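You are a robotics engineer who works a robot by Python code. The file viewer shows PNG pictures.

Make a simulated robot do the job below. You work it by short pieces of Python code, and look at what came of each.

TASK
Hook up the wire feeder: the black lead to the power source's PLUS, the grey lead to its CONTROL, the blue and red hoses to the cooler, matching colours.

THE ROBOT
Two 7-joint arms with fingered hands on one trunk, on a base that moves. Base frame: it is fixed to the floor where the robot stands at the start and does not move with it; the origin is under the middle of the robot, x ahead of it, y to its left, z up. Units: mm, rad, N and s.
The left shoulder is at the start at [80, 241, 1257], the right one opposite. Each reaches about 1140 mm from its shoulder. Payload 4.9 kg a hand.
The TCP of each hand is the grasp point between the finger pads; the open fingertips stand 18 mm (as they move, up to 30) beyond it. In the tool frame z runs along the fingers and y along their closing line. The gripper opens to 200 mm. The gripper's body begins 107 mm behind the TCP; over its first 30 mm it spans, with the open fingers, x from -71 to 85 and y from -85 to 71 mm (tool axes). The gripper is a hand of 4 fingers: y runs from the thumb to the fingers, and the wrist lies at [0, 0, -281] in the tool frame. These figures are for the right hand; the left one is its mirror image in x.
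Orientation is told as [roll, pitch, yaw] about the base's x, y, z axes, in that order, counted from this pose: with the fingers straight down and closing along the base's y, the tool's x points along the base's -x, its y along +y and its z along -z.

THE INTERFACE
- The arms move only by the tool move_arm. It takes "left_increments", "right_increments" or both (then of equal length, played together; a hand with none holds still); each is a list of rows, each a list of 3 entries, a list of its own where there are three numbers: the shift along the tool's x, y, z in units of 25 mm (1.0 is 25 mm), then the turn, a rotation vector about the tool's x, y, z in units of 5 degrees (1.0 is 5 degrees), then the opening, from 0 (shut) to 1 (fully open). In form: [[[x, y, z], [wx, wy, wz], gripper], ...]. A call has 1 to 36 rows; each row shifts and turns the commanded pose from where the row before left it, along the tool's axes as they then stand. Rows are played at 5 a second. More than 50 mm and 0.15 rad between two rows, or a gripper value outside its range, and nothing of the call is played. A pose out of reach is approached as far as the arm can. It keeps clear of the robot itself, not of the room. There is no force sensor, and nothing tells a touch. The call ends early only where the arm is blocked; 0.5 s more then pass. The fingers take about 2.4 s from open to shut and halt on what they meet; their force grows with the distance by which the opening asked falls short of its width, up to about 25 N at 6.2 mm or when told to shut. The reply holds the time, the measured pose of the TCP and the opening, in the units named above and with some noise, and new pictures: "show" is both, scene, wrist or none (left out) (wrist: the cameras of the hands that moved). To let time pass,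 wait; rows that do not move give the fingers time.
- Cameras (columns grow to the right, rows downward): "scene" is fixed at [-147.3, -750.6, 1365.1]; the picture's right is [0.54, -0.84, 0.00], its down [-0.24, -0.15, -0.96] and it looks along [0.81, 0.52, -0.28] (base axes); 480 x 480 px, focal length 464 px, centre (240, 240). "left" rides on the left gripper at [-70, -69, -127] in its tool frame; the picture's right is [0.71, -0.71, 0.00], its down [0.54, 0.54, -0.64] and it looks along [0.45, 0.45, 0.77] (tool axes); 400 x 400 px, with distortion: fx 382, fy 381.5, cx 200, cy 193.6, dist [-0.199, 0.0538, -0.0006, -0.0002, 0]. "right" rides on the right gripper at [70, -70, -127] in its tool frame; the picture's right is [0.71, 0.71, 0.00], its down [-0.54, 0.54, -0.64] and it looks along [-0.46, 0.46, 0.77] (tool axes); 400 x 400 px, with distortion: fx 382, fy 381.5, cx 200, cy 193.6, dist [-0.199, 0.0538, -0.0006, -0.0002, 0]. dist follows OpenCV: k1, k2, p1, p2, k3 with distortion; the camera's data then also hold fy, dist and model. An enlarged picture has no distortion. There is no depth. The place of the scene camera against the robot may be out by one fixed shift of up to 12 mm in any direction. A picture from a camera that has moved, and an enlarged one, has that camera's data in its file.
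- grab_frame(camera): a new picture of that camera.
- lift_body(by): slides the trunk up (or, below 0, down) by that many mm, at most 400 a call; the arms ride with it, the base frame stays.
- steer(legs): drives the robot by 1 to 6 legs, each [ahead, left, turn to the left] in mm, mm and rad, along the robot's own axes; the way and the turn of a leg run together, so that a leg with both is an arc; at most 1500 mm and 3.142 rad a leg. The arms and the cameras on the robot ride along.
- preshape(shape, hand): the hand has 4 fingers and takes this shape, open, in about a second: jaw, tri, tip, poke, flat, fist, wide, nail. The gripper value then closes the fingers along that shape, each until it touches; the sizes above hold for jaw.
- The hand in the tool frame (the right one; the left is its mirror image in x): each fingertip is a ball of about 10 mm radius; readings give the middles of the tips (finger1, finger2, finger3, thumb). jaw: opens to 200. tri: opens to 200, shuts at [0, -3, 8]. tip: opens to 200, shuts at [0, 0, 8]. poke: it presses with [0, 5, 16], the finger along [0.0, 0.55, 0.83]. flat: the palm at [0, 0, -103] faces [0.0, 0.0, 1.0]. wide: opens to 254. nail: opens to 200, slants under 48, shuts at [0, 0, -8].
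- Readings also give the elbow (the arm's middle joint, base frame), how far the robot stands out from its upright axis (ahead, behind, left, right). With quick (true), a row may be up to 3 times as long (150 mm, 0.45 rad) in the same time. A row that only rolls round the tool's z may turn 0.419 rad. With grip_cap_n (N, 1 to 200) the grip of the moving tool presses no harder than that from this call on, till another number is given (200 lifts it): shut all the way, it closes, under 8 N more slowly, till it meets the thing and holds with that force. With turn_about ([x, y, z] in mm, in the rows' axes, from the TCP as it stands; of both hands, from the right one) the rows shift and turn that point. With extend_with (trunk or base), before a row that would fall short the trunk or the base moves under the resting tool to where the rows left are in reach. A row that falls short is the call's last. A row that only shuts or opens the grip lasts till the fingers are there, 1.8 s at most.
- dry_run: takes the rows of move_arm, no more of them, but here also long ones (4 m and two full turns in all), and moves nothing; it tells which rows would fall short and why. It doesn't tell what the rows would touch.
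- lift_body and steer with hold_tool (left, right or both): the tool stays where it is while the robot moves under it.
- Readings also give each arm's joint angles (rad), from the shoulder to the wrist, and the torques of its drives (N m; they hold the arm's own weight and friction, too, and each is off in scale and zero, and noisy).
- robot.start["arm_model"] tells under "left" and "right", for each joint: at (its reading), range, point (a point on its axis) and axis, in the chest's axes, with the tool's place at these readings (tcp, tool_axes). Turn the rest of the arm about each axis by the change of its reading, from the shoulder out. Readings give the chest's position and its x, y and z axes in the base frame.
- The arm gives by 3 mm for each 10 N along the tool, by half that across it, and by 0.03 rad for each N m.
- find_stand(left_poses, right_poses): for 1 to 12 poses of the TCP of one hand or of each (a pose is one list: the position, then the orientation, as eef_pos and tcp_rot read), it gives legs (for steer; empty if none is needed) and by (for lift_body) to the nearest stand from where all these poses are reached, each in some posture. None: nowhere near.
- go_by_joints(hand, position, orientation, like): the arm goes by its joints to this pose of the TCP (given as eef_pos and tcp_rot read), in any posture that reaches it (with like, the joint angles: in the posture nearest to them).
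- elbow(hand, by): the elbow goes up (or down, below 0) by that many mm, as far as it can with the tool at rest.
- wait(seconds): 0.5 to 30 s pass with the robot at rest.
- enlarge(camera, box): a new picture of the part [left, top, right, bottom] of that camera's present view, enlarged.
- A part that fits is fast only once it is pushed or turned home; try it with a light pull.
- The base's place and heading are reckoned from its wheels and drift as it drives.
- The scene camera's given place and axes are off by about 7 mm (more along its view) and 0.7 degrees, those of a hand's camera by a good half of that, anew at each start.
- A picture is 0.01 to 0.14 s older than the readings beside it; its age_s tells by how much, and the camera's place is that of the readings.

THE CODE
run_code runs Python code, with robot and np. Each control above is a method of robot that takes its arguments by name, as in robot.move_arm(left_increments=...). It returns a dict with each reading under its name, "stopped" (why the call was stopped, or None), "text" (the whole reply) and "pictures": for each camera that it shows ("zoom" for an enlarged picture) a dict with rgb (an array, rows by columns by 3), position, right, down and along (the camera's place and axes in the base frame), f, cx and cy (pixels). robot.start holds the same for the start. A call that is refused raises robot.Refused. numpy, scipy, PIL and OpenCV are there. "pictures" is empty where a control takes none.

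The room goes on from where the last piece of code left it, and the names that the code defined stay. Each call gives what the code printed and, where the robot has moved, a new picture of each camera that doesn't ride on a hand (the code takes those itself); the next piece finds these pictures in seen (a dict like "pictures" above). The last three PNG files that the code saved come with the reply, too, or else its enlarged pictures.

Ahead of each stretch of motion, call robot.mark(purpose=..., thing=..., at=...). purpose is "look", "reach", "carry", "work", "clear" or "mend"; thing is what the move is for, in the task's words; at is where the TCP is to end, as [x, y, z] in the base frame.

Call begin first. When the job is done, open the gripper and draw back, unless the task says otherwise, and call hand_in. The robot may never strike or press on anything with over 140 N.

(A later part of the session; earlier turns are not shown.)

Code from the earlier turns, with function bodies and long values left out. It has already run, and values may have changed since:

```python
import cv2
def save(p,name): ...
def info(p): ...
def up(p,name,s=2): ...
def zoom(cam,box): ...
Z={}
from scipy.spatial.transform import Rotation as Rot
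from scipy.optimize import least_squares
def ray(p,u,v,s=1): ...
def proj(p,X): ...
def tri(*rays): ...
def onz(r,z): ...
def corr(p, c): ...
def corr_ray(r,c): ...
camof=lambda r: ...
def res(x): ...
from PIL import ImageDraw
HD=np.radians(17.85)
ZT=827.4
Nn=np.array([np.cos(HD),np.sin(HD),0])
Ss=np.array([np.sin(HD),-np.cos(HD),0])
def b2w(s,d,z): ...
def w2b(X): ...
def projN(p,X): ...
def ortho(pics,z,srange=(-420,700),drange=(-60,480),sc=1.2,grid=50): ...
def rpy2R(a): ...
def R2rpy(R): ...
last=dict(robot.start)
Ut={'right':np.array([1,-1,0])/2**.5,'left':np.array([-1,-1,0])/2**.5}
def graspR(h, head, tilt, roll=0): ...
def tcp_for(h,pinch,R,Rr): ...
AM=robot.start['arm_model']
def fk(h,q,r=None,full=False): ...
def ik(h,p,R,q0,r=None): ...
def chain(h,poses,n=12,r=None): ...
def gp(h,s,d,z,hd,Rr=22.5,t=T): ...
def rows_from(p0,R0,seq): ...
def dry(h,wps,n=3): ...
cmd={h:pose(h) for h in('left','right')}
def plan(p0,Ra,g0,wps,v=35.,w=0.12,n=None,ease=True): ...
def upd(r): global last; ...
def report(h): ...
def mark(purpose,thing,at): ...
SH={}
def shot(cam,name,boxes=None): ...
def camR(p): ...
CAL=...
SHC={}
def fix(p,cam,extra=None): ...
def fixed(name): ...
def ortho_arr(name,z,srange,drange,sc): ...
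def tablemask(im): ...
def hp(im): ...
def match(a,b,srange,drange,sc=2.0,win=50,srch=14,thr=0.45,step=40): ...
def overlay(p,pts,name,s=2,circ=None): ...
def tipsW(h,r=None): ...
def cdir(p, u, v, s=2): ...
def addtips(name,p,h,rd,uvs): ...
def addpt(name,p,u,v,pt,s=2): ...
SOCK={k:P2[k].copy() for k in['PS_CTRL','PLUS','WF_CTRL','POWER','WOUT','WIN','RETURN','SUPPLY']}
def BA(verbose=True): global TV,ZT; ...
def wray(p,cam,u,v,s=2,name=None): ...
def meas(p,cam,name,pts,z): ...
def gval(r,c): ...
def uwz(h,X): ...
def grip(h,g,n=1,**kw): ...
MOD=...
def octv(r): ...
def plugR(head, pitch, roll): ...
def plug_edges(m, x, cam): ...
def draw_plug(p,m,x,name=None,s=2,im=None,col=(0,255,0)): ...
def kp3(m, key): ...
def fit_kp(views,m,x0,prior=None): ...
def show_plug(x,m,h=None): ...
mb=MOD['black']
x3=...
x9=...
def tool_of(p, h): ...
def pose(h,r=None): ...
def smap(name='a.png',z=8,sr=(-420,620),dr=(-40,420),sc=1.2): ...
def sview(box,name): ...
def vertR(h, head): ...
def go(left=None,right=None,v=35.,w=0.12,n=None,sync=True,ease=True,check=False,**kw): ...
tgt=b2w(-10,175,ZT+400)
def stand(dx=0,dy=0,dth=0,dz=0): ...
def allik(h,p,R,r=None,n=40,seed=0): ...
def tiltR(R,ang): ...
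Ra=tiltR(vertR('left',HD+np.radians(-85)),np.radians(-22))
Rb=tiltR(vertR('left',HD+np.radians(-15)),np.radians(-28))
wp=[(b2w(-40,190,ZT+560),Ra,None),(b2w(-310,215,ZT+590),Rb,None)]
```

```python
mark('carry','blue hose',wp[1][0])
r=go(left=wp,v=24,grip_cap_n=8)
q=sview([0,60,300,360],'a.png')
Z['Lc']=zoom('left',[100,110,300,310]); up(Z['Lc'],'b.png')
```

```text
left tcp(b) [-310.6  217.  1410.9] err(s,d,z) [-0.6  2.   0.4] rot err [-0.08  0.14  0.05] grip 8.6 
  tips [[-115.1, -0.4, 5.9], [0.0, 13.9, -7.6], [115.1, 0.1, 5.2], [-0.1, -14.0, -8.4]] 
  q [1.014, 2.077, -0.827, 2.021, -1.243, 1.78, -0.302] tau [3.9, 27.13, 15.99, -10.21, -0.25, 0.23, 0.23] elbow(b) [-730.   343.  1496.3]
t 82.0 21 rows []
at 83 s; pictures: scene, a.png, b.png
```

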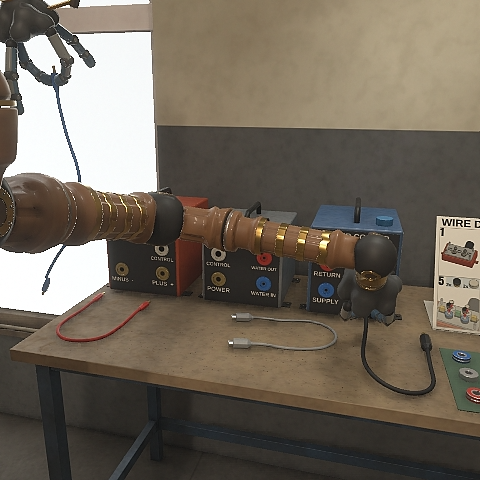

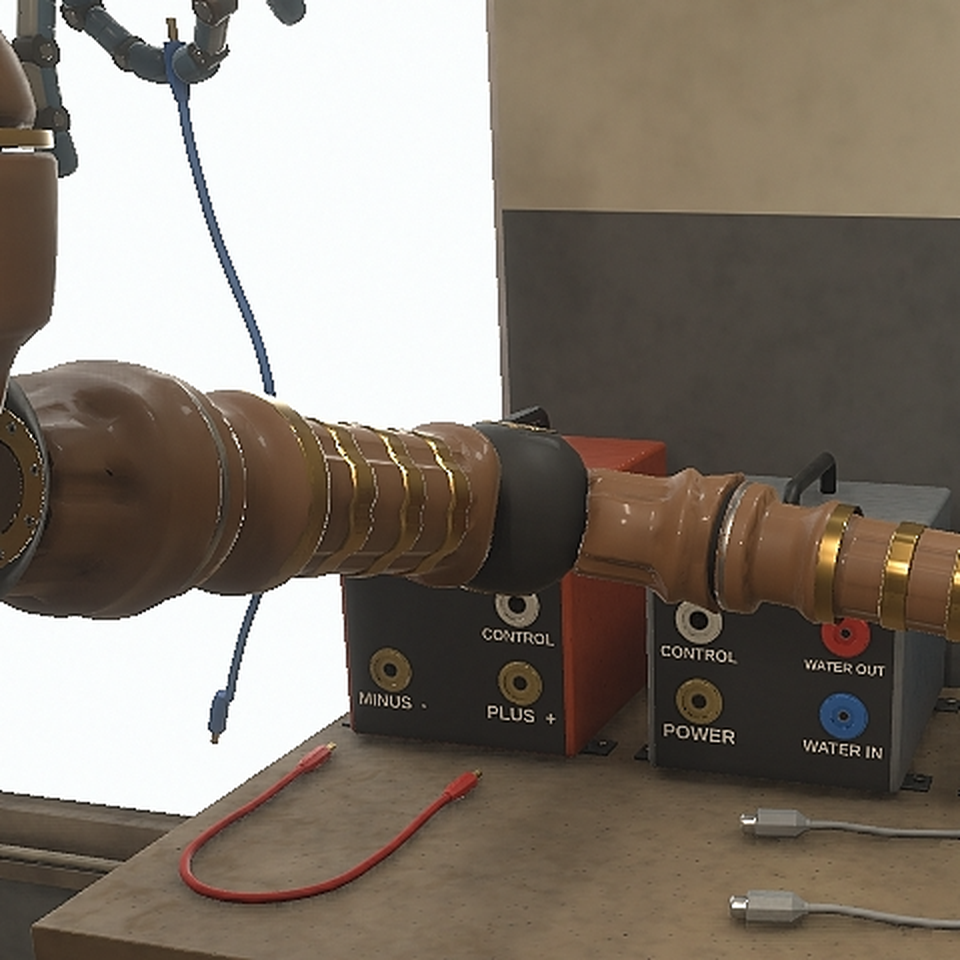

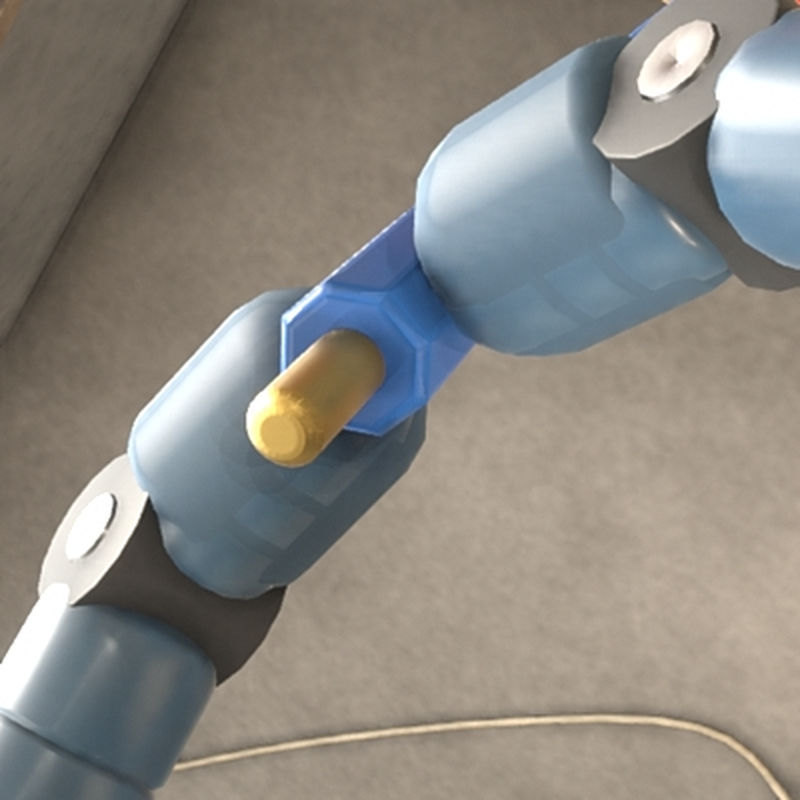

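```python
Z['R11c']=zoom('right',[70,50,330,310]); p11=fix(Z['R11c'],'right'); up(p11,'a.png'); print(last['right_fingertips'],last['right_grip_width'])
```

```text
[[11.8, 0.2, 2.0], [6.5, 20.6, 5.5], [-21.7, -5.2, 6.4], [-0.6, -13.2, 2.0]] 29.2
at 86 s; pictures: a.png
```

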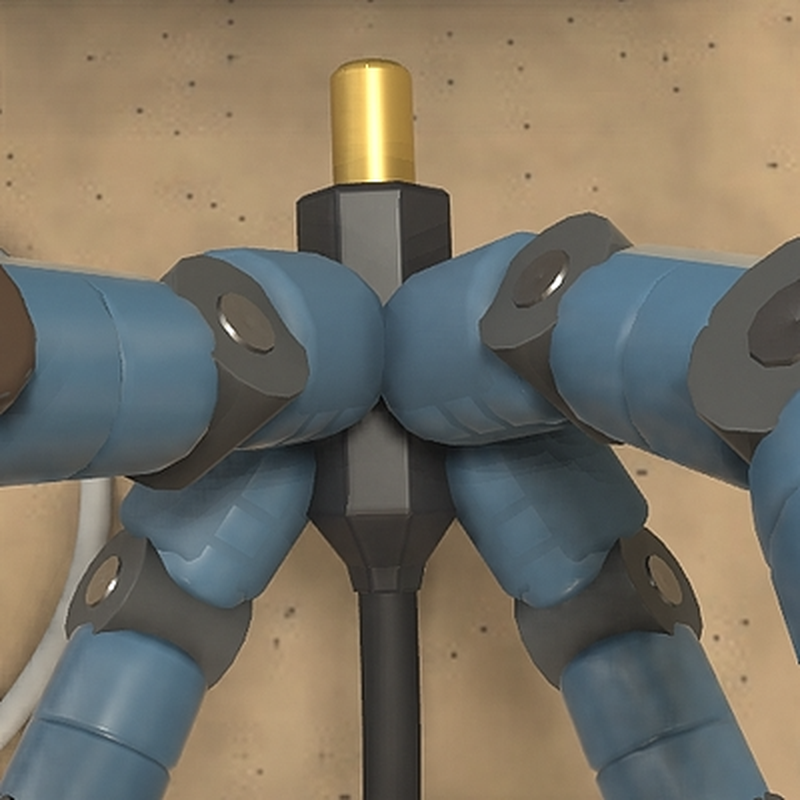

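```python
x11=fit_kp([(p11,dict(s7=(339,191),s0=(401,189),s6=(297,202),s1=(449,197),b7=(348,515),b0=(408,514),e7=(374,591),e0=(401,590),t=(370,59)))],mb,x9); show_plug(x11,mb,'right')
def inhand(h,x,pic):
    # plug pose in the tool frame, by the picture's own tool pose
    p,R=tool_of(pic,h); return R.T@(x[:3]-p),R.T@plugR(*x[3:6])
def place(ih,sh,head=0.,pitch=0.,keep_roll=True):
    # tool pose that puts the shoulder at sh with the given heading (deg from the panel normal) and pitch
    t,M=ih; Mw=plugR(HD+np.radians(head),np.radians(pitch),0)
    if keep_roll:
        ut=Ut[CURH]; f=M[:,0]; u=ut-f*(f@ut)+(-np.array([0,0,1.])+f*f[2])*0.0; u=np.cross(np.cross(f,ut-np.array([0,0,1.])),f); u/=np.linalg.norm(u); M=np.c_[f,np.cross(f,u),u]
    R=Mw@M.T; return np.array(sh)-R@t,R
CURH='right'; IH=inhand('right',x11,Z['R11c'])
sp=w2b(SOCK['PLUS']); print(sp)
a=place(IH,b2w(250,130,ZT+190),12,5); b=place(IH,b2w(-90,110,ZT+150),8,3); c=place(IH,b2w(sp[0],sp[1]+46,sp[2]))
print(np.degrees(np.arccos(-c[1][2,2])))
wp=[(*a,None),(*b,None),(*c,None)]
go(right=wp,v=28,check=True)
mark('carry','black lead plug to PLUS',c[0])
r=go(right=wp,v=28)
Z['R12c']=zoom('right',[70,10,330,270]); up(Z['R12c'],'a.png'); q=sview([120,230,220,330],'b.png'); smap('c.png')
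```

```text
rms 1.59 sd [0.1 0.2 0.5] [0.2 0.9 1.8]
shoulder(b) [402.4  90.  903.9] tip(b) [401.9  69.9 907.8] head/pitch/roll [ 1.5 10.8 -5. ]
  angle to tool z 52.9 tips in plug axes (nose,right,up): [array([-26.1,  11.7,  19.5]), array([-38.9,  20.8,   5. ]), array([-38.2, -17.4,   6.2]), array([-24.9,  -6.4,  21.3])]
[-170.    -0.   895.4]
37.13955377291764
26 rows
every row is in reach
right fingertips at the last pose, as now bent (base frame): [[736.0, 87.0, 917.0], [727.0, 74.0, 904.0], [716.0, 110.0, 901.0], [733.0, 105.0, 918.0]]
STOPPED stopped in row 23 (left hand): the arm was blocked (arm near the other arm); the commanded pose is now the measured one
time_s: 94.6
left_eef_pos: [553.8, 184.9, 1411.5]
left_tcp_rot: [0.001, -0.483, 0.052]
left_grip_width: 8.6
left_shape: nail
left_fingertips: [[-115.1, -0.4, 5.9], [0.0, 13.9, -7.6], [115.1, 0.1, 5.2], [-0.1, -14.0, -8.4]]
left_joint angles: [1.005, 2.084, -0.834, 2.009, -1.241, 1.784, -0.305]
left_joint torques: [3.67, 26.26, 16.7, -8.34, -0.34, 0.24, 0.15]
left_elbow: [307.0, 542.2, 1498.2]
right_eef_pos: [694.4, 0.3, 982.2]
right_tcp_rot: [-0.528, 0.469, 2.629]
right_grip_width: 29.8
right_shape: jaw
right_fingertips: [[11.8, 0.2, 2.0], [6.1, 18.5, 6.5], [-21.6, -6.7, 7.5], [-0.6, -13.2, 2.0]]
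right_joint angles: [-1.391, 1.316, 1.552, 2.161, 2.407, 1.431, -1.934]
right_joint torques: [1.14, 35.48, -11.64, 5.09, 2.24, -1.07, -0.29]
right_elbow: [197.9, 178.8, 1142.6]
right joints allow a turn about the tool's z of: [1.745, -1.745]
trunk travel left (down, up): [-275.0, 565.0]
robot x, y, heading: [3.1, -2.4, -0.0]
stands out: [732.0, 300.0, 620.0, 329.0]
chest position: [3.6, 1.6, 1256.3]
chest axes: [[1.0, 0.0, -0.0038], [0.0, 1.0, -0.0019], [0.0038, 0.0019, 1.0]]
stopped in row 23 (left hand): the arm was blocked (arm near the other arm); the commanded pose is now the measured one
right tcp(b) [-91.7 139.9 982. ] err(s,d,z) [77.9 59.9 70.2] rot err [ 1.01 -2.29  7.39] grip 29.8 
  tips [[11.8, 0.2, 2.0], [6.1, 18.5, 6.5], [-21.6, -6.7, 7.5], [-0.6, -13.2, 2.0]] 
  q [-1.391, 1.316, 1.552, 2.161, 2.407, 1.431, -1.934] tau [1.14, 35.48, -11.64, 5.09, 2.24, -1.07, -0.29] elbow(b) [-413.6  557.9 1142.6]
t 94.6 26 rows []
at 95 s; pictures: scene, a.png, b.png, c.png
```

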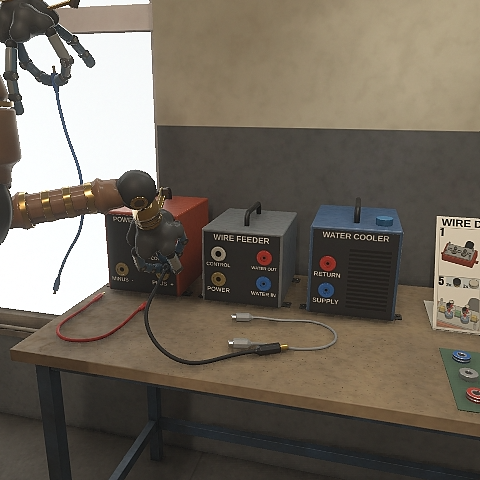

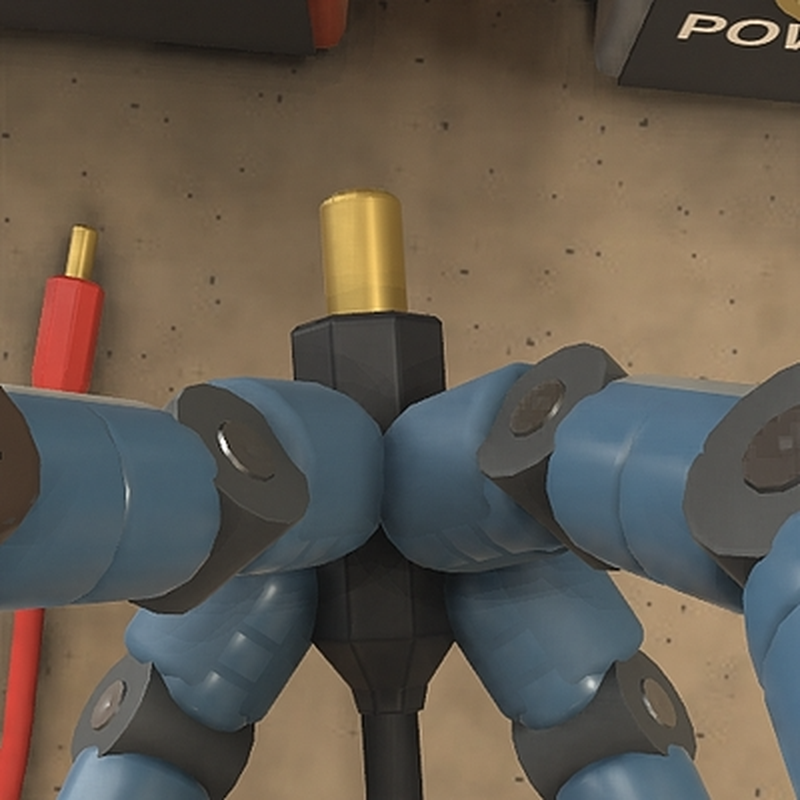

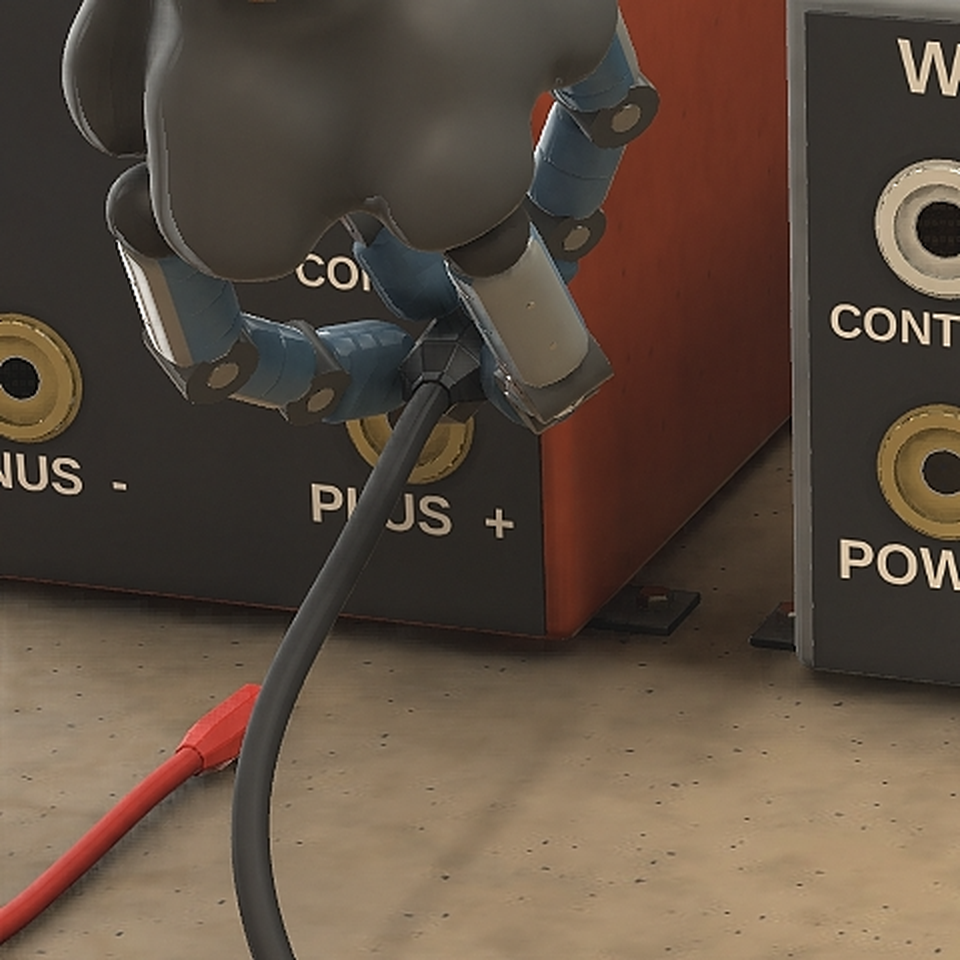

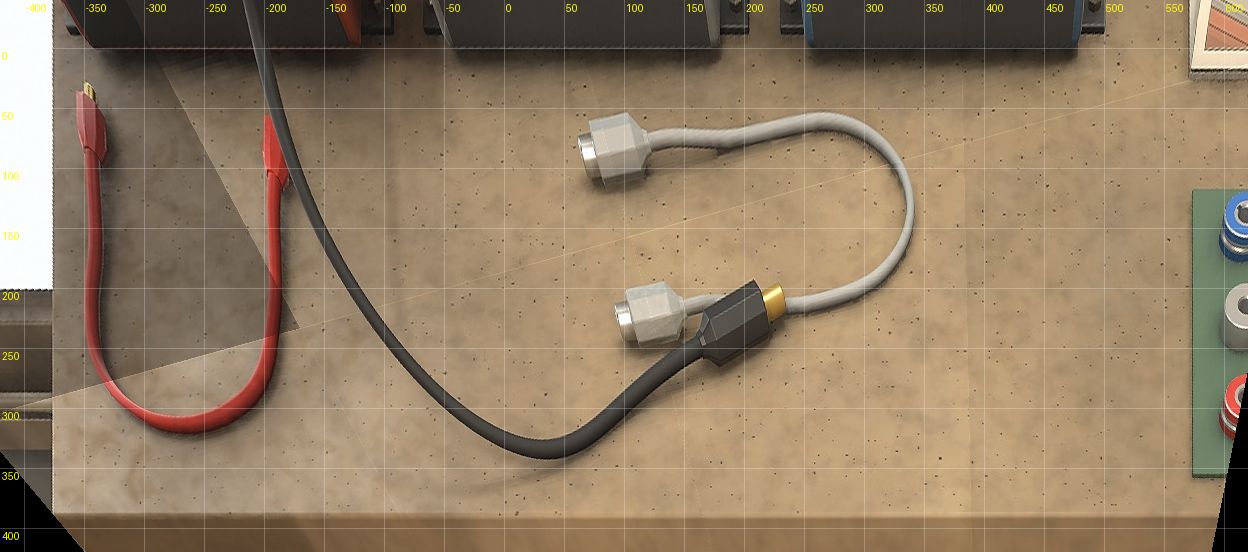

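```python
mark('mend','black lead plug to PLUS',c[0])
r=robot.elbow(hand='right',by=-140); upd(r); print(r['stopped']); cmd['right']=pose('right'); report('right')
p12=fix(Z['R12c'],'right')
x=x11.copy(); pt,Rt=tool_of(Z['R12c'],'right'); x[:3]=pt+Rt@IH[0]; x[3]=HD+0.15; x[4]=0.05
x12=fit_kp([(p12,dict(s7=(330,321),s0=(393,318),s6=(292,331),s1=(442,321),b7=(350,640),b0=(410,638),e7=(376,714),e0=(403,713),t=(358,188)))],mb,x); show_plug(x12,mb)
IH=inhand('right',x12,Z['R12c']); c=place(IH,b2w(sp[0],sp[1]+46,sp[2]))
mark('carry','black lead plug to PLUS',c[0])
r=go(right=[(*c,None)],v=22)
Z['R13c']=zoom('right',[70,10,330,270]); up(Z['R13c'],'a.png'); q=sview([125,240,195,310],'b.png')
```

```text
None
right tcp(b) [-90.2 140.3 981.8] err(s,d,z) [0. 0. 0.] rot err [0. 0. 0.] grip 29.8 
  tips [[11.8, 0.2, 2.0], [6.3, 19.3, 4.9], [-21.6, -6.7, 7.5], [-0.6, -13.2, 2.0]] 
  q [-1.335, 0.958, 1.304, 2.159, 2.576, 1.663, -1.627] tau [1.02, 33.5, -9.51, 10.04, 1.94, -1.54, -0.31] elbow(b) [-349.3  570.3 1006.9]
rms 0.99 sd [0.1 0.2 0.5] [0.2 0.9 1.6]
shoulder(b) [-98.3 105.4 968.9] tip(b) [-101.5   85.2  970.1] head/pitch/roll [ 8.9  3.5 -5.8]
right tcp(b) [-170.7   81.2  911.7] err(s,d,z) [-1.2  1.1  1.2] rot err [0.01 0.   0.18] grip 29.5 
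  tips [[11.0, 0.2, 1.4], [6.3, 19.3, 4.9], [-21.9, -6.0, 7.1], [-0.6, -13.2, 2.0]] 
  q [-1.424, 0.951, 1.314, 1.88, 2.423, 1.386, -1.271] tau [0.8, 35.71, -10.05, 11.59, 1.34, -1.97, -0.31] elbow(b) [-364.1  597.1 1005.2]
t 98.8 8 rows []
at 99 s; pictures: scene, a.png, b.png
```

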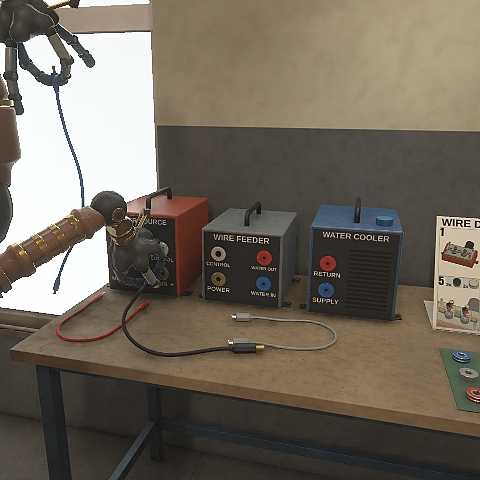

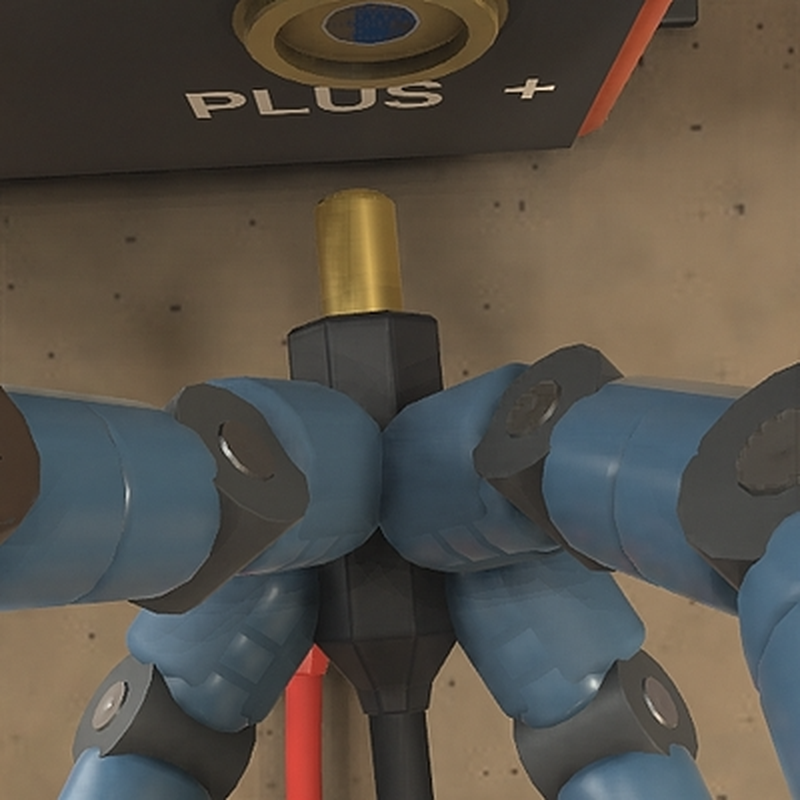

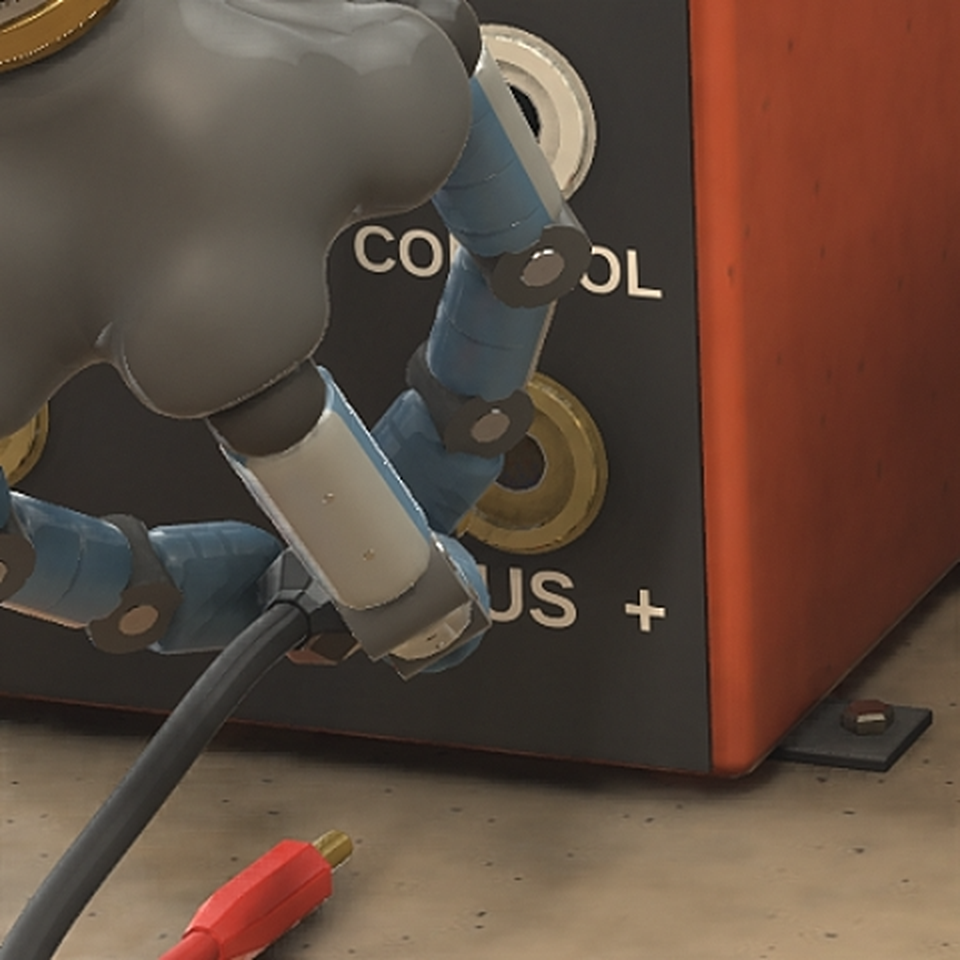

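```python
SR,DR=(-390,620),(-10,390)
REF={k:hp(ortho_arr(k,ZT,SR,DR,2.0)) for k in('R0','S0','L3')}
def register(cam,name,pts=(),c0=None,srch=10,boxes=None,pics=None,verbose=True):
    # pose of one view from bench speckles (and known points); returns the correction
    if pics is None: shot(cam,name,boxes)
    pics=SH[name]['pics']; SHC[name]=np.zeros(6) if c0 is None else c0
    o,M=np.array(pics[0]['position']),camR(pics[0]); cb=w2b(o)
    pa=fixed(name)[0]; A,ma=hp(ortho_arr(name,ZT,SR,DR,2.0)); win=28; V=[];X=[]
    for k,(B,mb_) in REF.items():
        for y in range(win+srch,A.shape[0]-win-srch,30):
            for x in range(win+srch,A.shape[1]-win-srch,30):
                if ma[y,x]==0 or ma[y-win:y+win,x-win:x+win].mean()<0.8 or mb_[y-win:y+win,x-win:x+win].mean()<0.85: continue
                c=cv2.matchTemplate(B[y-win-srch:y+win+srch,x-win-srch:x+win+srch],A[y-win:y+win,x-win:x+win],cv2.TM_CCOEFF_NORMED)
                _,mv,_,(i,j)=cv2.minMaxLoc(c)
                if mv<0.55 or i in(0,2*srch) or j in(0,2*srch): continue
                dx=i-srch+0.5*(c[j,i-1]-c[j,i+1])/(c[j,i-1]-2*c[j,i]+c[j,i+1]); dy=j-srch+0.5*(c[j-1,i]-c[j+1,i])/(c[j-1,i]-2*c[j,i]+c[j+1,i])
                v=camR(pa).T@(b2w(SR[0]+x/2,DR[0]+y/2,ZT)-pa['position']); V.append(v/np.linalg.norm(v)); X.append(b2w(SR[0]+(x+dx)/2,DR[0]+(y+dy)/2,ZT))
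    V=np.array(V).reshape(-1,3);X=np.array(X).reshape(-1,3); wt=min(1,(25/max(len(V),1))**.5)/0.25; c00=SHC[name].copy()
    def f(e):
        cc=CAL[cam]+e; oo=o+M@cc[:3]; MM=M@Rot.from_rotvec(cc[3:]).as_matrix()
        out=list((np.cross(X-oo,V@MM.T)*wt).ravel())
        for d,P_ in pts: out+=list(np.cross(P_-oo,MM@d)/0.2)
        return np.r_[out,(e[:3]-c00[:3])/(1.2 if c0 is None else 10),(e[3:]-c00[3:])/(0.002 if c0 is None else 0.01)]
    s=least_squares(f,c00,x_scale=[1,1,1,.002,.002,.002],loss='soft_l1',f_scale=1.5); SHC[name]=s.x
    sd=np.sqrt(np.diag(np.linalg.inv(s.jac.T@s.jac)))
    if verbose: print(name,len(V),'matches; corr',s.x[:3],np.array2string(np.degrees(s.x[3:]),precision=2),'sd',np.round(sd[:3],2).tolist(),'rms',round(float(np.sqrt(np.mean(s.fun**2))),2))
    return s.x
def circle(c,rad,n=48): return [c+rad*(np.cos(a)*Ss+np.sin(a)*np.array([0,0,1.])) for a in np.linspace(0,2*np.pi,n+1)]
def draw_sock(im,p,c,rings,s=2,col=(255,0,255)):
    d=ImageDraw.Draw(im)
    for rad,dd in rings: d.line([tuple(proj(p,X)*s) for X in circle(c-Nn*dd,rad)],fill=col)
    return im
e=register('right','R13')
p13=fix(Z['R13c'],'right',e)
x=x12.copy(); pt,Rt=tool_of(Z['R13c'],'right'); x[:3]=pt+Rt@IH[0]; x[3]=HD; x[4]=0
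x13=fit_kp([(p13,dict(s7=(326,321),s0=(389,317),s6=(288,334),s1=(438,321),b7=(352,641),b0=(412,637),e7=(383,714),e0=(410,712),t=(354,188)))],mb,x); show_plug(x13,mb)
Z['R13s']=zoom('right',[130,0,250,120]); q=fix(Z['R13s'],'right',e)
im=draw_plug(q,mb,x13); draw_sock(im,q,SOCK['PLUS'],[(7.3,0),(16,2.5),(21,2.5)]).save('a.png')
q=sview([135,260,175,300],'b.png'); im=draw_plug(q,mb,x13); draw_sock(im,q,SOCK['PLUS'],[(7.3,0),(16,2.5),(21,2.5)]).save('b.png')
```

```text
R13 28 matches; corr [-1.3 -1.2  0.8] [ 0.02 -0.02 -0.03] sd [0.45, 0.46, 0.2] rms 0.41
rms 1.41 sd [0.1 0.3 0.5] [0.2 0.9 1.8]
shoulder(b) [-173.    46.3  896.1] tip(b) [-173.5   25.8  896.1] head/pitch/roll [ 1.5 -0.  -7.2]
at 99 s; pictures: a.png, b.png
```

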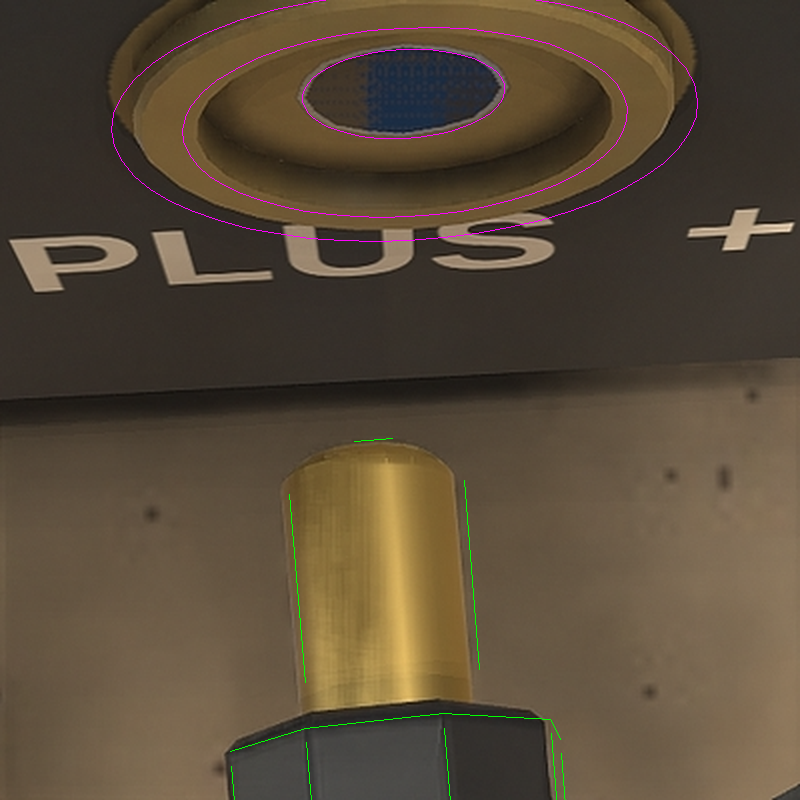

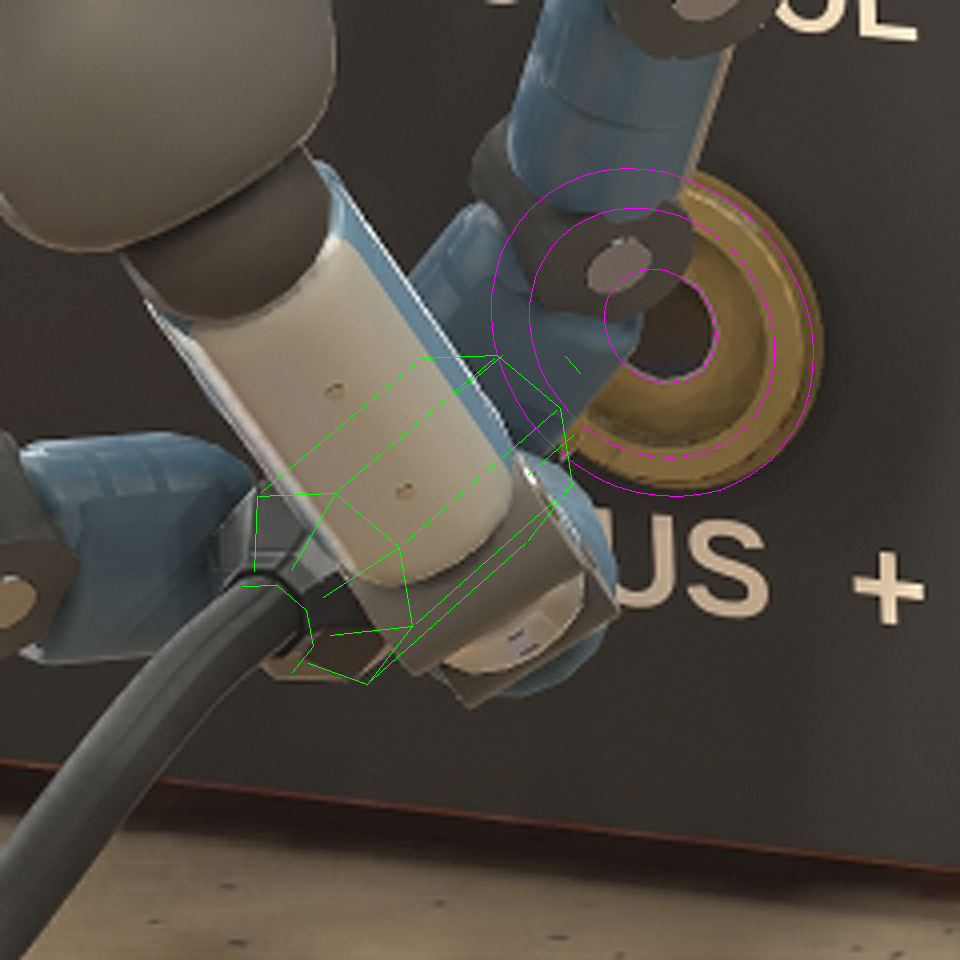

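```python
def calib_model(m,views,keys=('r','Lb','Le','Lp','re')):
    # views: (picture, keypoints, x0) of the plug lying flat on the bench
    def f(z):
        mm=dict(m); mm.update(zip(keys,z[:len(keys)])); out=[]
        for i,(p,kps,x0) in enumerate(views):
            a=z[len(keys)+3*i:len(keys)+3*i+3]; x=np.r_[a[0],a[1],ZT+mm['r'],a[2],0,0]; M=plugR(*x[3:6])
            for k,uv in kps.items(): out+=list(proj(p,x[:3]+M@kp3(mm,k))*2-uv)
        return np.array(out)
    z0=np.r_[[m[k] for k in keys],np.concatenate([[v[2][0],v[2][1],v[2][3]] for v in views])]
    s=least_squares(f,z0); mm=dict(m); mm.update(zip(keys,map(float,s.x[:len(keys)]))); print({k:round(v,2) for k,v in mm.items()},'rms',np.sqrt(np.mean(s.fun**2))); return mm
kp_t=dict(s7=(360,201),s0=(419,202),s6=(317,211),s1=(462,213),b7=(358,498),b0=(417,499),b6=(313,505),b1=(462,506),e7=(374,584),e0=(401,584),t=(390,87))
kp_2=dict(s7=(376,229),s0=(431,230),s6=(336,238),s1=(467,240),b7=(370,502),b0=(425,503),b6=(331,504),b1=(467,506),e7=(386,577),e0=(410,577),t=(403,124))
mb=calib_model(MOD['black'],[(fix(Z['R3c'],'right'),kp_t,x3),(fix(Z['R2c'],'right',SHC['R2']),kp_2,x3)])
qz=fix(Z['R13s'],'right',e)
def kp3(m,key):
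    if key=='t': return np.array([m['Lp'],0,m['rp']-1.0])
    if key=='tc': return np.array([m['Lp'],0,0])
    if key=='ec': return np.array([-m['Lb']-m['Le'],0,0])
    ax,r_={'s':(0,m['r']),'b':(-m['Lb'],m['r']),'e':(-m['Lb']-m['Le'],m['re'])}[key[0]]
    return np.r_[ax,octv(r_)[int(key[1])]]
x13=fit_kp([(p13,dict(s7=(326,321),s0=(389,317),s6=(288,334),s1=(438,321),b7=(352,641),b0=(412,637),e7=(383,714),e0=(410,712))),(qz,dict(s6=(225,752),s1=(545,720),s7=(304,728),s0=(442,713))),(q,dict(ec=(266,615)))],mb,x13); show_plug(x13,mb)
im=draw_plug(qz,mb,x13); im.save('a.png')
```

```text
{'r': 11.4, 'Lb': 46.34, 'Lc': 8.7, 'rc': 5.6, 'Le': 12.16, 're': 4.91, 'Lp': 21.14, 'rp': 6.35} rms 1.2667827408850003
rms 1.17 sd [0.1 0.1 0.5] [0.1 0.5 0.7]
shoulder(b) [-173.4   46.5  897. ] tip(b) [-174.1   25.4  896.8] head/pitch/roll [ 1.8 -0.7 -5.4]
at 99 s; pictures: a.png
```

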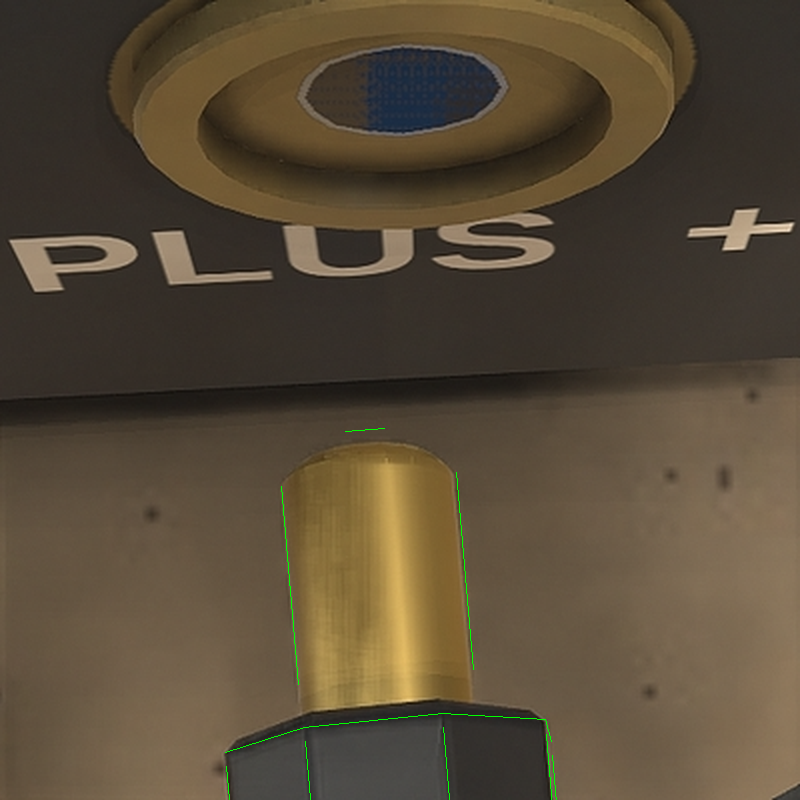

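```python
x13=fit_kp([(p13,dict(s7=(326,321),s0=(389,317),s6=(288,334),s1=(438,321),b7=(352,641),b0=(412,637),e7=(383,714),e0=(410,712),t=(354,188))),(qz,dict(s6=(225,752),s1=(545,720),s7=(304,728),s0=(442,713),t=(366,443))),(q,dict(ec=(266,615)))],mb,x13); show_plug(x13,mb)
def move_plug(h,x,sh,head=0.,pitch=0.,via=None,**kw):
    # relative move that takes the fitted plug pose x to the wanted one (no roll change)
    p,R=pose(h); M0=plugR(x[3],x[4],0); M1=plugR(HD+np.radians(head),np.radians(pitch),0); D=M1@M0.T
    T=lambda s_:(np.array(s_)+D@(p-x[:3]),D@R,None)
    r=go(**{h:([T(via)] if via is not None else [])+[T(sh)]},**kw); return np.r_[sh,HD+np.radians(head),np.radians(pitch),x[5]]
sk=SOCK['PLUS']
xe=move_plug('right',x13,sk-Nn*(mb['Lp']+4),0,0,n=4)
e=register('right','R14'); Z['R14c']=zoom('right',[70,10,330,270]); Z['R14s']=zoom('right',[130,30,250,150])
p14=fix(Z['R14c'],'right',e); qz=fix(Z['R14s'],'right',e); up(p14,'a.png'); draw_sock(draw_plug(qz,mb,xe),qz,sk,[(7.3,0)]).save('b.png')
q=sview([135,260,175,300],'c.png')
```

```text
rms 2.21 sd [0.1 0.2 0.6] [0.2 0.6 0.9]
shoulder(b) [-173.2   46.6  895.6] tip(b) [-173.8   25.5  894.8] head/pitch/roll [ 1.6 -2.2 -6.2]
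right tcp(b) [-168.    60.2  908.8] err(s,d,z) [ 0.5 -0.2 -1.4] rot err [-0.02 -0.05 -0.21] grip 29.2 
  tips [[11.0, 0.2, 1.4], [6.3, 19.3, 4.9], [-21.9, -6.0, 7.1], [-0.6, -13.2, 2.0]] 
  q [-1.403, 0.949, 1.309, 1.833, 2.429, 1.318, -1.227] tau [0.72, 37.65, -10.13, 11.65, 1.15, -2.09, -0.28] elbow(b) [-358.6  595.  1004.6]
t 100.3 4 rows []
R14 6 matches; corr [-1.4 -0.6  0.3] [ 0.02 -0.05 -0.02] sd [0.61, 0.56, 1.12] rms 0.38
at 100 s; pictures: scene, a.png, b.png, c.png
```

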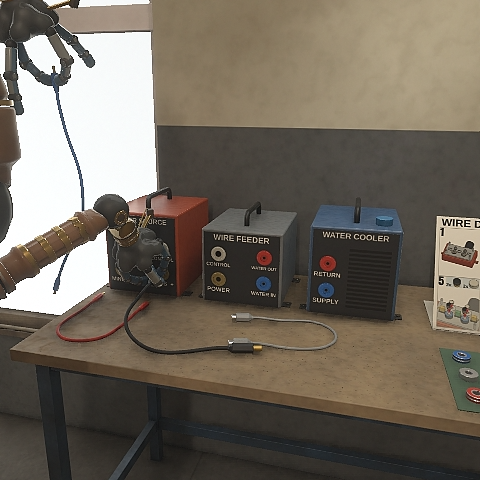

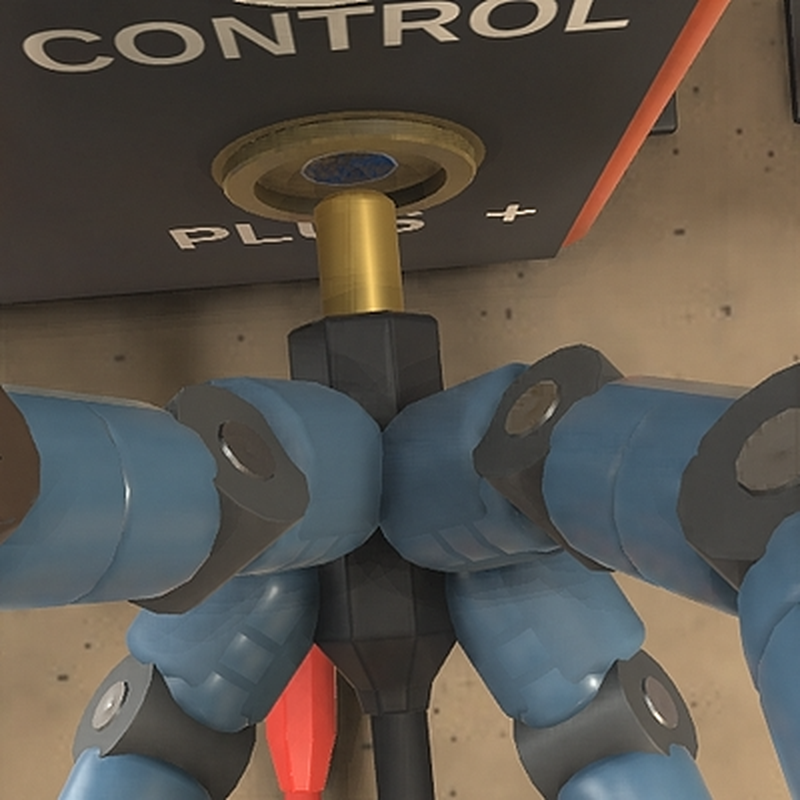

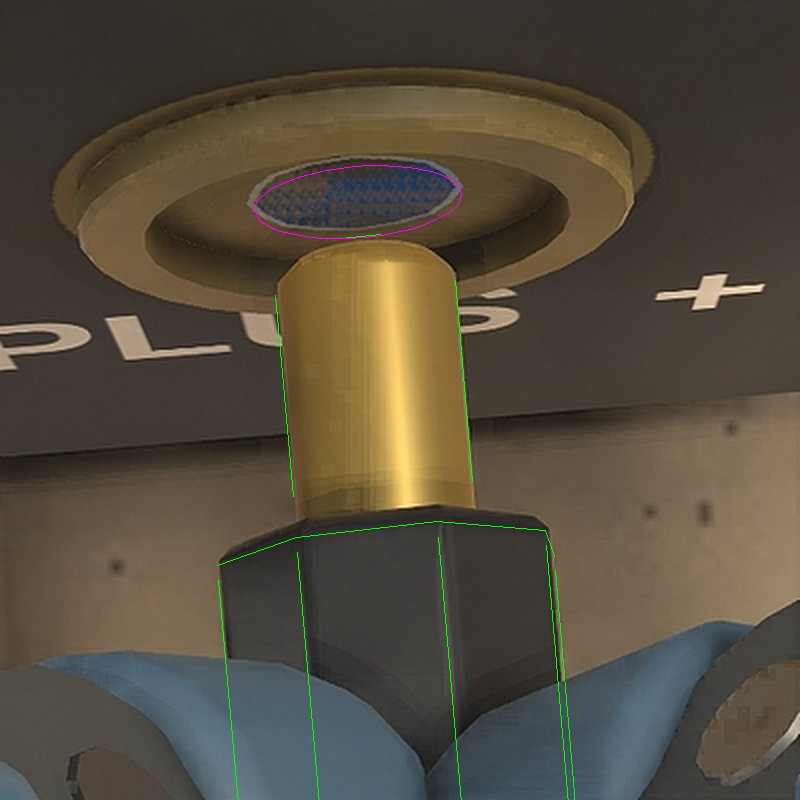

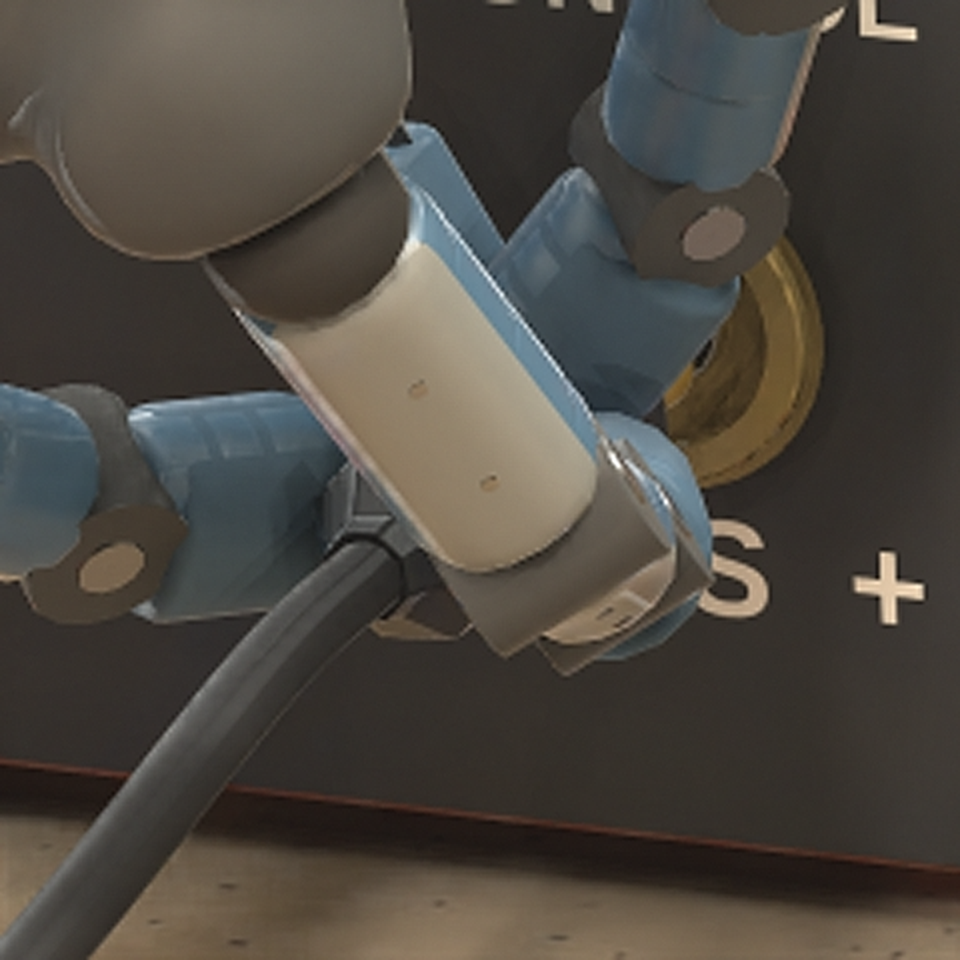

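```python
M=plugR(*xe[3:6]); print(proj(q,xe[:3]+M@kp3(mb,'ec'))*2)
e=register('right','R14',pts=[(cdir(Z['R14s'],354.5,194.5),sk)],pics=True)
p14=fix(Z['R14c'],'right',e); qz=fix(Z['R14s'],'right',e)
x14=fit_kp([(p14,dict(s7=(326,321),s0=(389,317),s6=(288,334),s1=(438,321),b7=(352,641),b0=(412,637),e7=(383,714),e0=(410,712),t=(354,188))),(qz,dict(s6=(218,564),s1=(546,531),s7=(298,537),s0=(438,521),t=(364,240))),(q,dict(ec=(364,578)))],mb,xe); show_plug(x14,mb); print(w2b(sk))
```

```text
[361.9 569.3]
R14 6 matches; corr [-1.1 -0.4  1.4] [ 0.09 -0.03 -0.1 ] sd [0.42, 0.53, 0.75] rms 0.51
rms 2.3 sd [0.1 0.2 0.4] [0.2 0.4 1. ]
shoulder(b) [-169.5   25.1  893.7] tip(b) [-169.5    3.9  893.4] head/pitch/roll [-0.2 -0.6 -6.4]
[-170.    -0.   895.4]
at 100 s; pictures: none, as the robot has not moved
```

```python
def nudge(h,ds=0,dn=0,dz=0,n=2,via=None,g=None,**kw):
    p,R=cmd[h]; wps=[]
    if via is not None: wps.append((p+via[0]*Ss+via[1]*Nn+[0,0,via[2]],R,g))
    wps.append((p+ds*Ss+dn*Nn+[0,0,dz],R,g))
    return go(**{h:wps},n=n,sync=False,ease=False,**kw)
mark('work','black lead plug into PLUS',cmd['right'][0]+Nn*25)
r=nudge('right',-0.3,14,1.7,n=4,via=(-0.3,1.5,1.7))
Z['R15c']=zoom('right',[70,10,330,270]); up(Z['R15c'],'a.png'); Z['R15s']=zoom('right',[130,50,250,170]); up(Z['R15s'],'b.png')
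```

```text
right tcp(b) [-168.8   47.3  912.3] err(s,d,z) [-0.   0.9  0.4] rot err [-0.08  0.08 -0.24] grip 29.9 
  tips [[11.0, 0.2, 1.4], [6.3, 20.1, 5.7], [-21.9, -4.1, 6.7], [-0.6, -13.2, 2.0]] 
  q [-1.372, 0.967, 1.292, 1.789, 2.416, 1.309, -1.22] tau [1.96, 39.79, -10.86, 10.09, 2.12, -3.42, -0.22] elbow(b) [-357.8  580.9 1011.9]
t 101.4 4 rows []
at 102 s; pictures: scene, a.png, b.png
```

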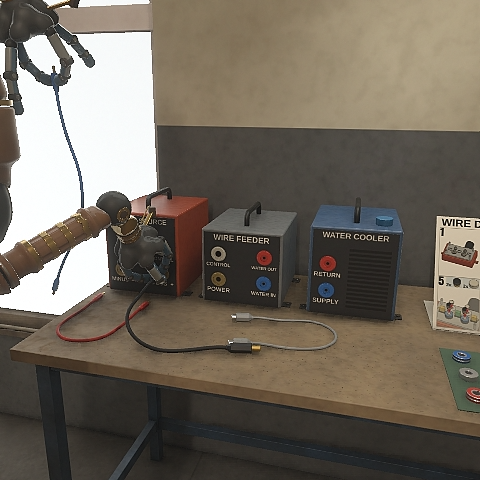

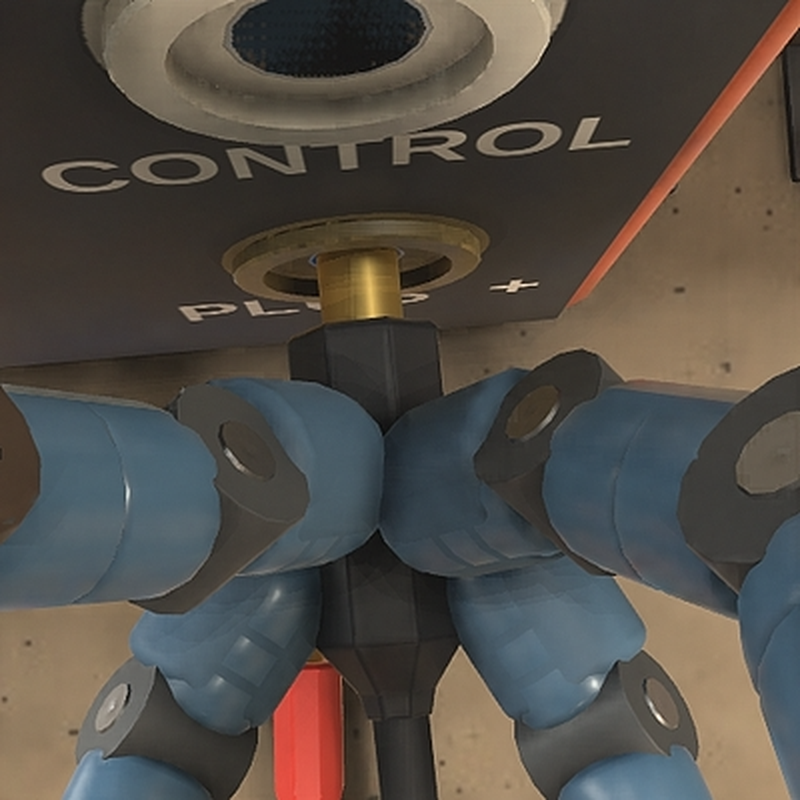

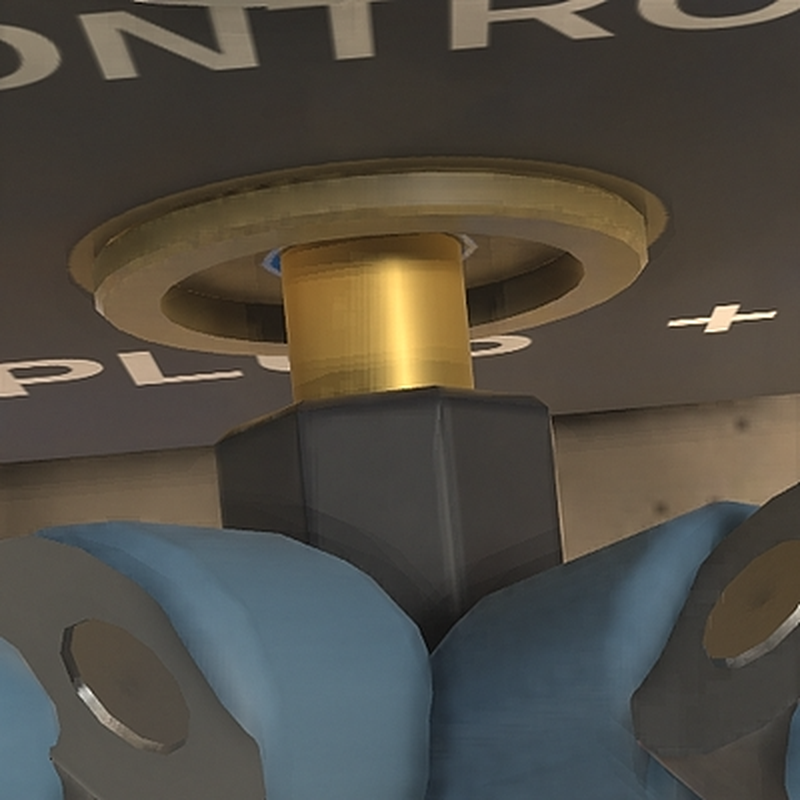

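```python
r=nudge('right',0,14,0,n=4)
Z['R16c']=zoom('right',[70,10,330,270]); up(Z['R16c'],'a.png'); Z['R16s']=zoom('right',[130,70,250,190]); up(Z['R16s'],'b.png')
```

```text
right tcp(b) [-168.2   35.   911.1] err(s,d,z) [ 0.6  2.6 -0.8] rot err [-0.08  0.26 -0.25] grip 30.1 
  tips [[9.9, 0.4, 1.0], [6.3, 20.1, 5.7], [-22.8, -2.7, 7.3], [-0.6, -13.2, 2.0]] 
  q [-1.344, 0.979, 1.281, 1.749, 2.407, 1.297, -1.211] tau [2.21, 40.43, -11.36, 9.76, 3.23, -4.71, -0.31] elbow(b) [-355.6  570.3 1015.2]
t 103.2 4 rows []
at 104 s; pictures: scene, a.png, b.png
```

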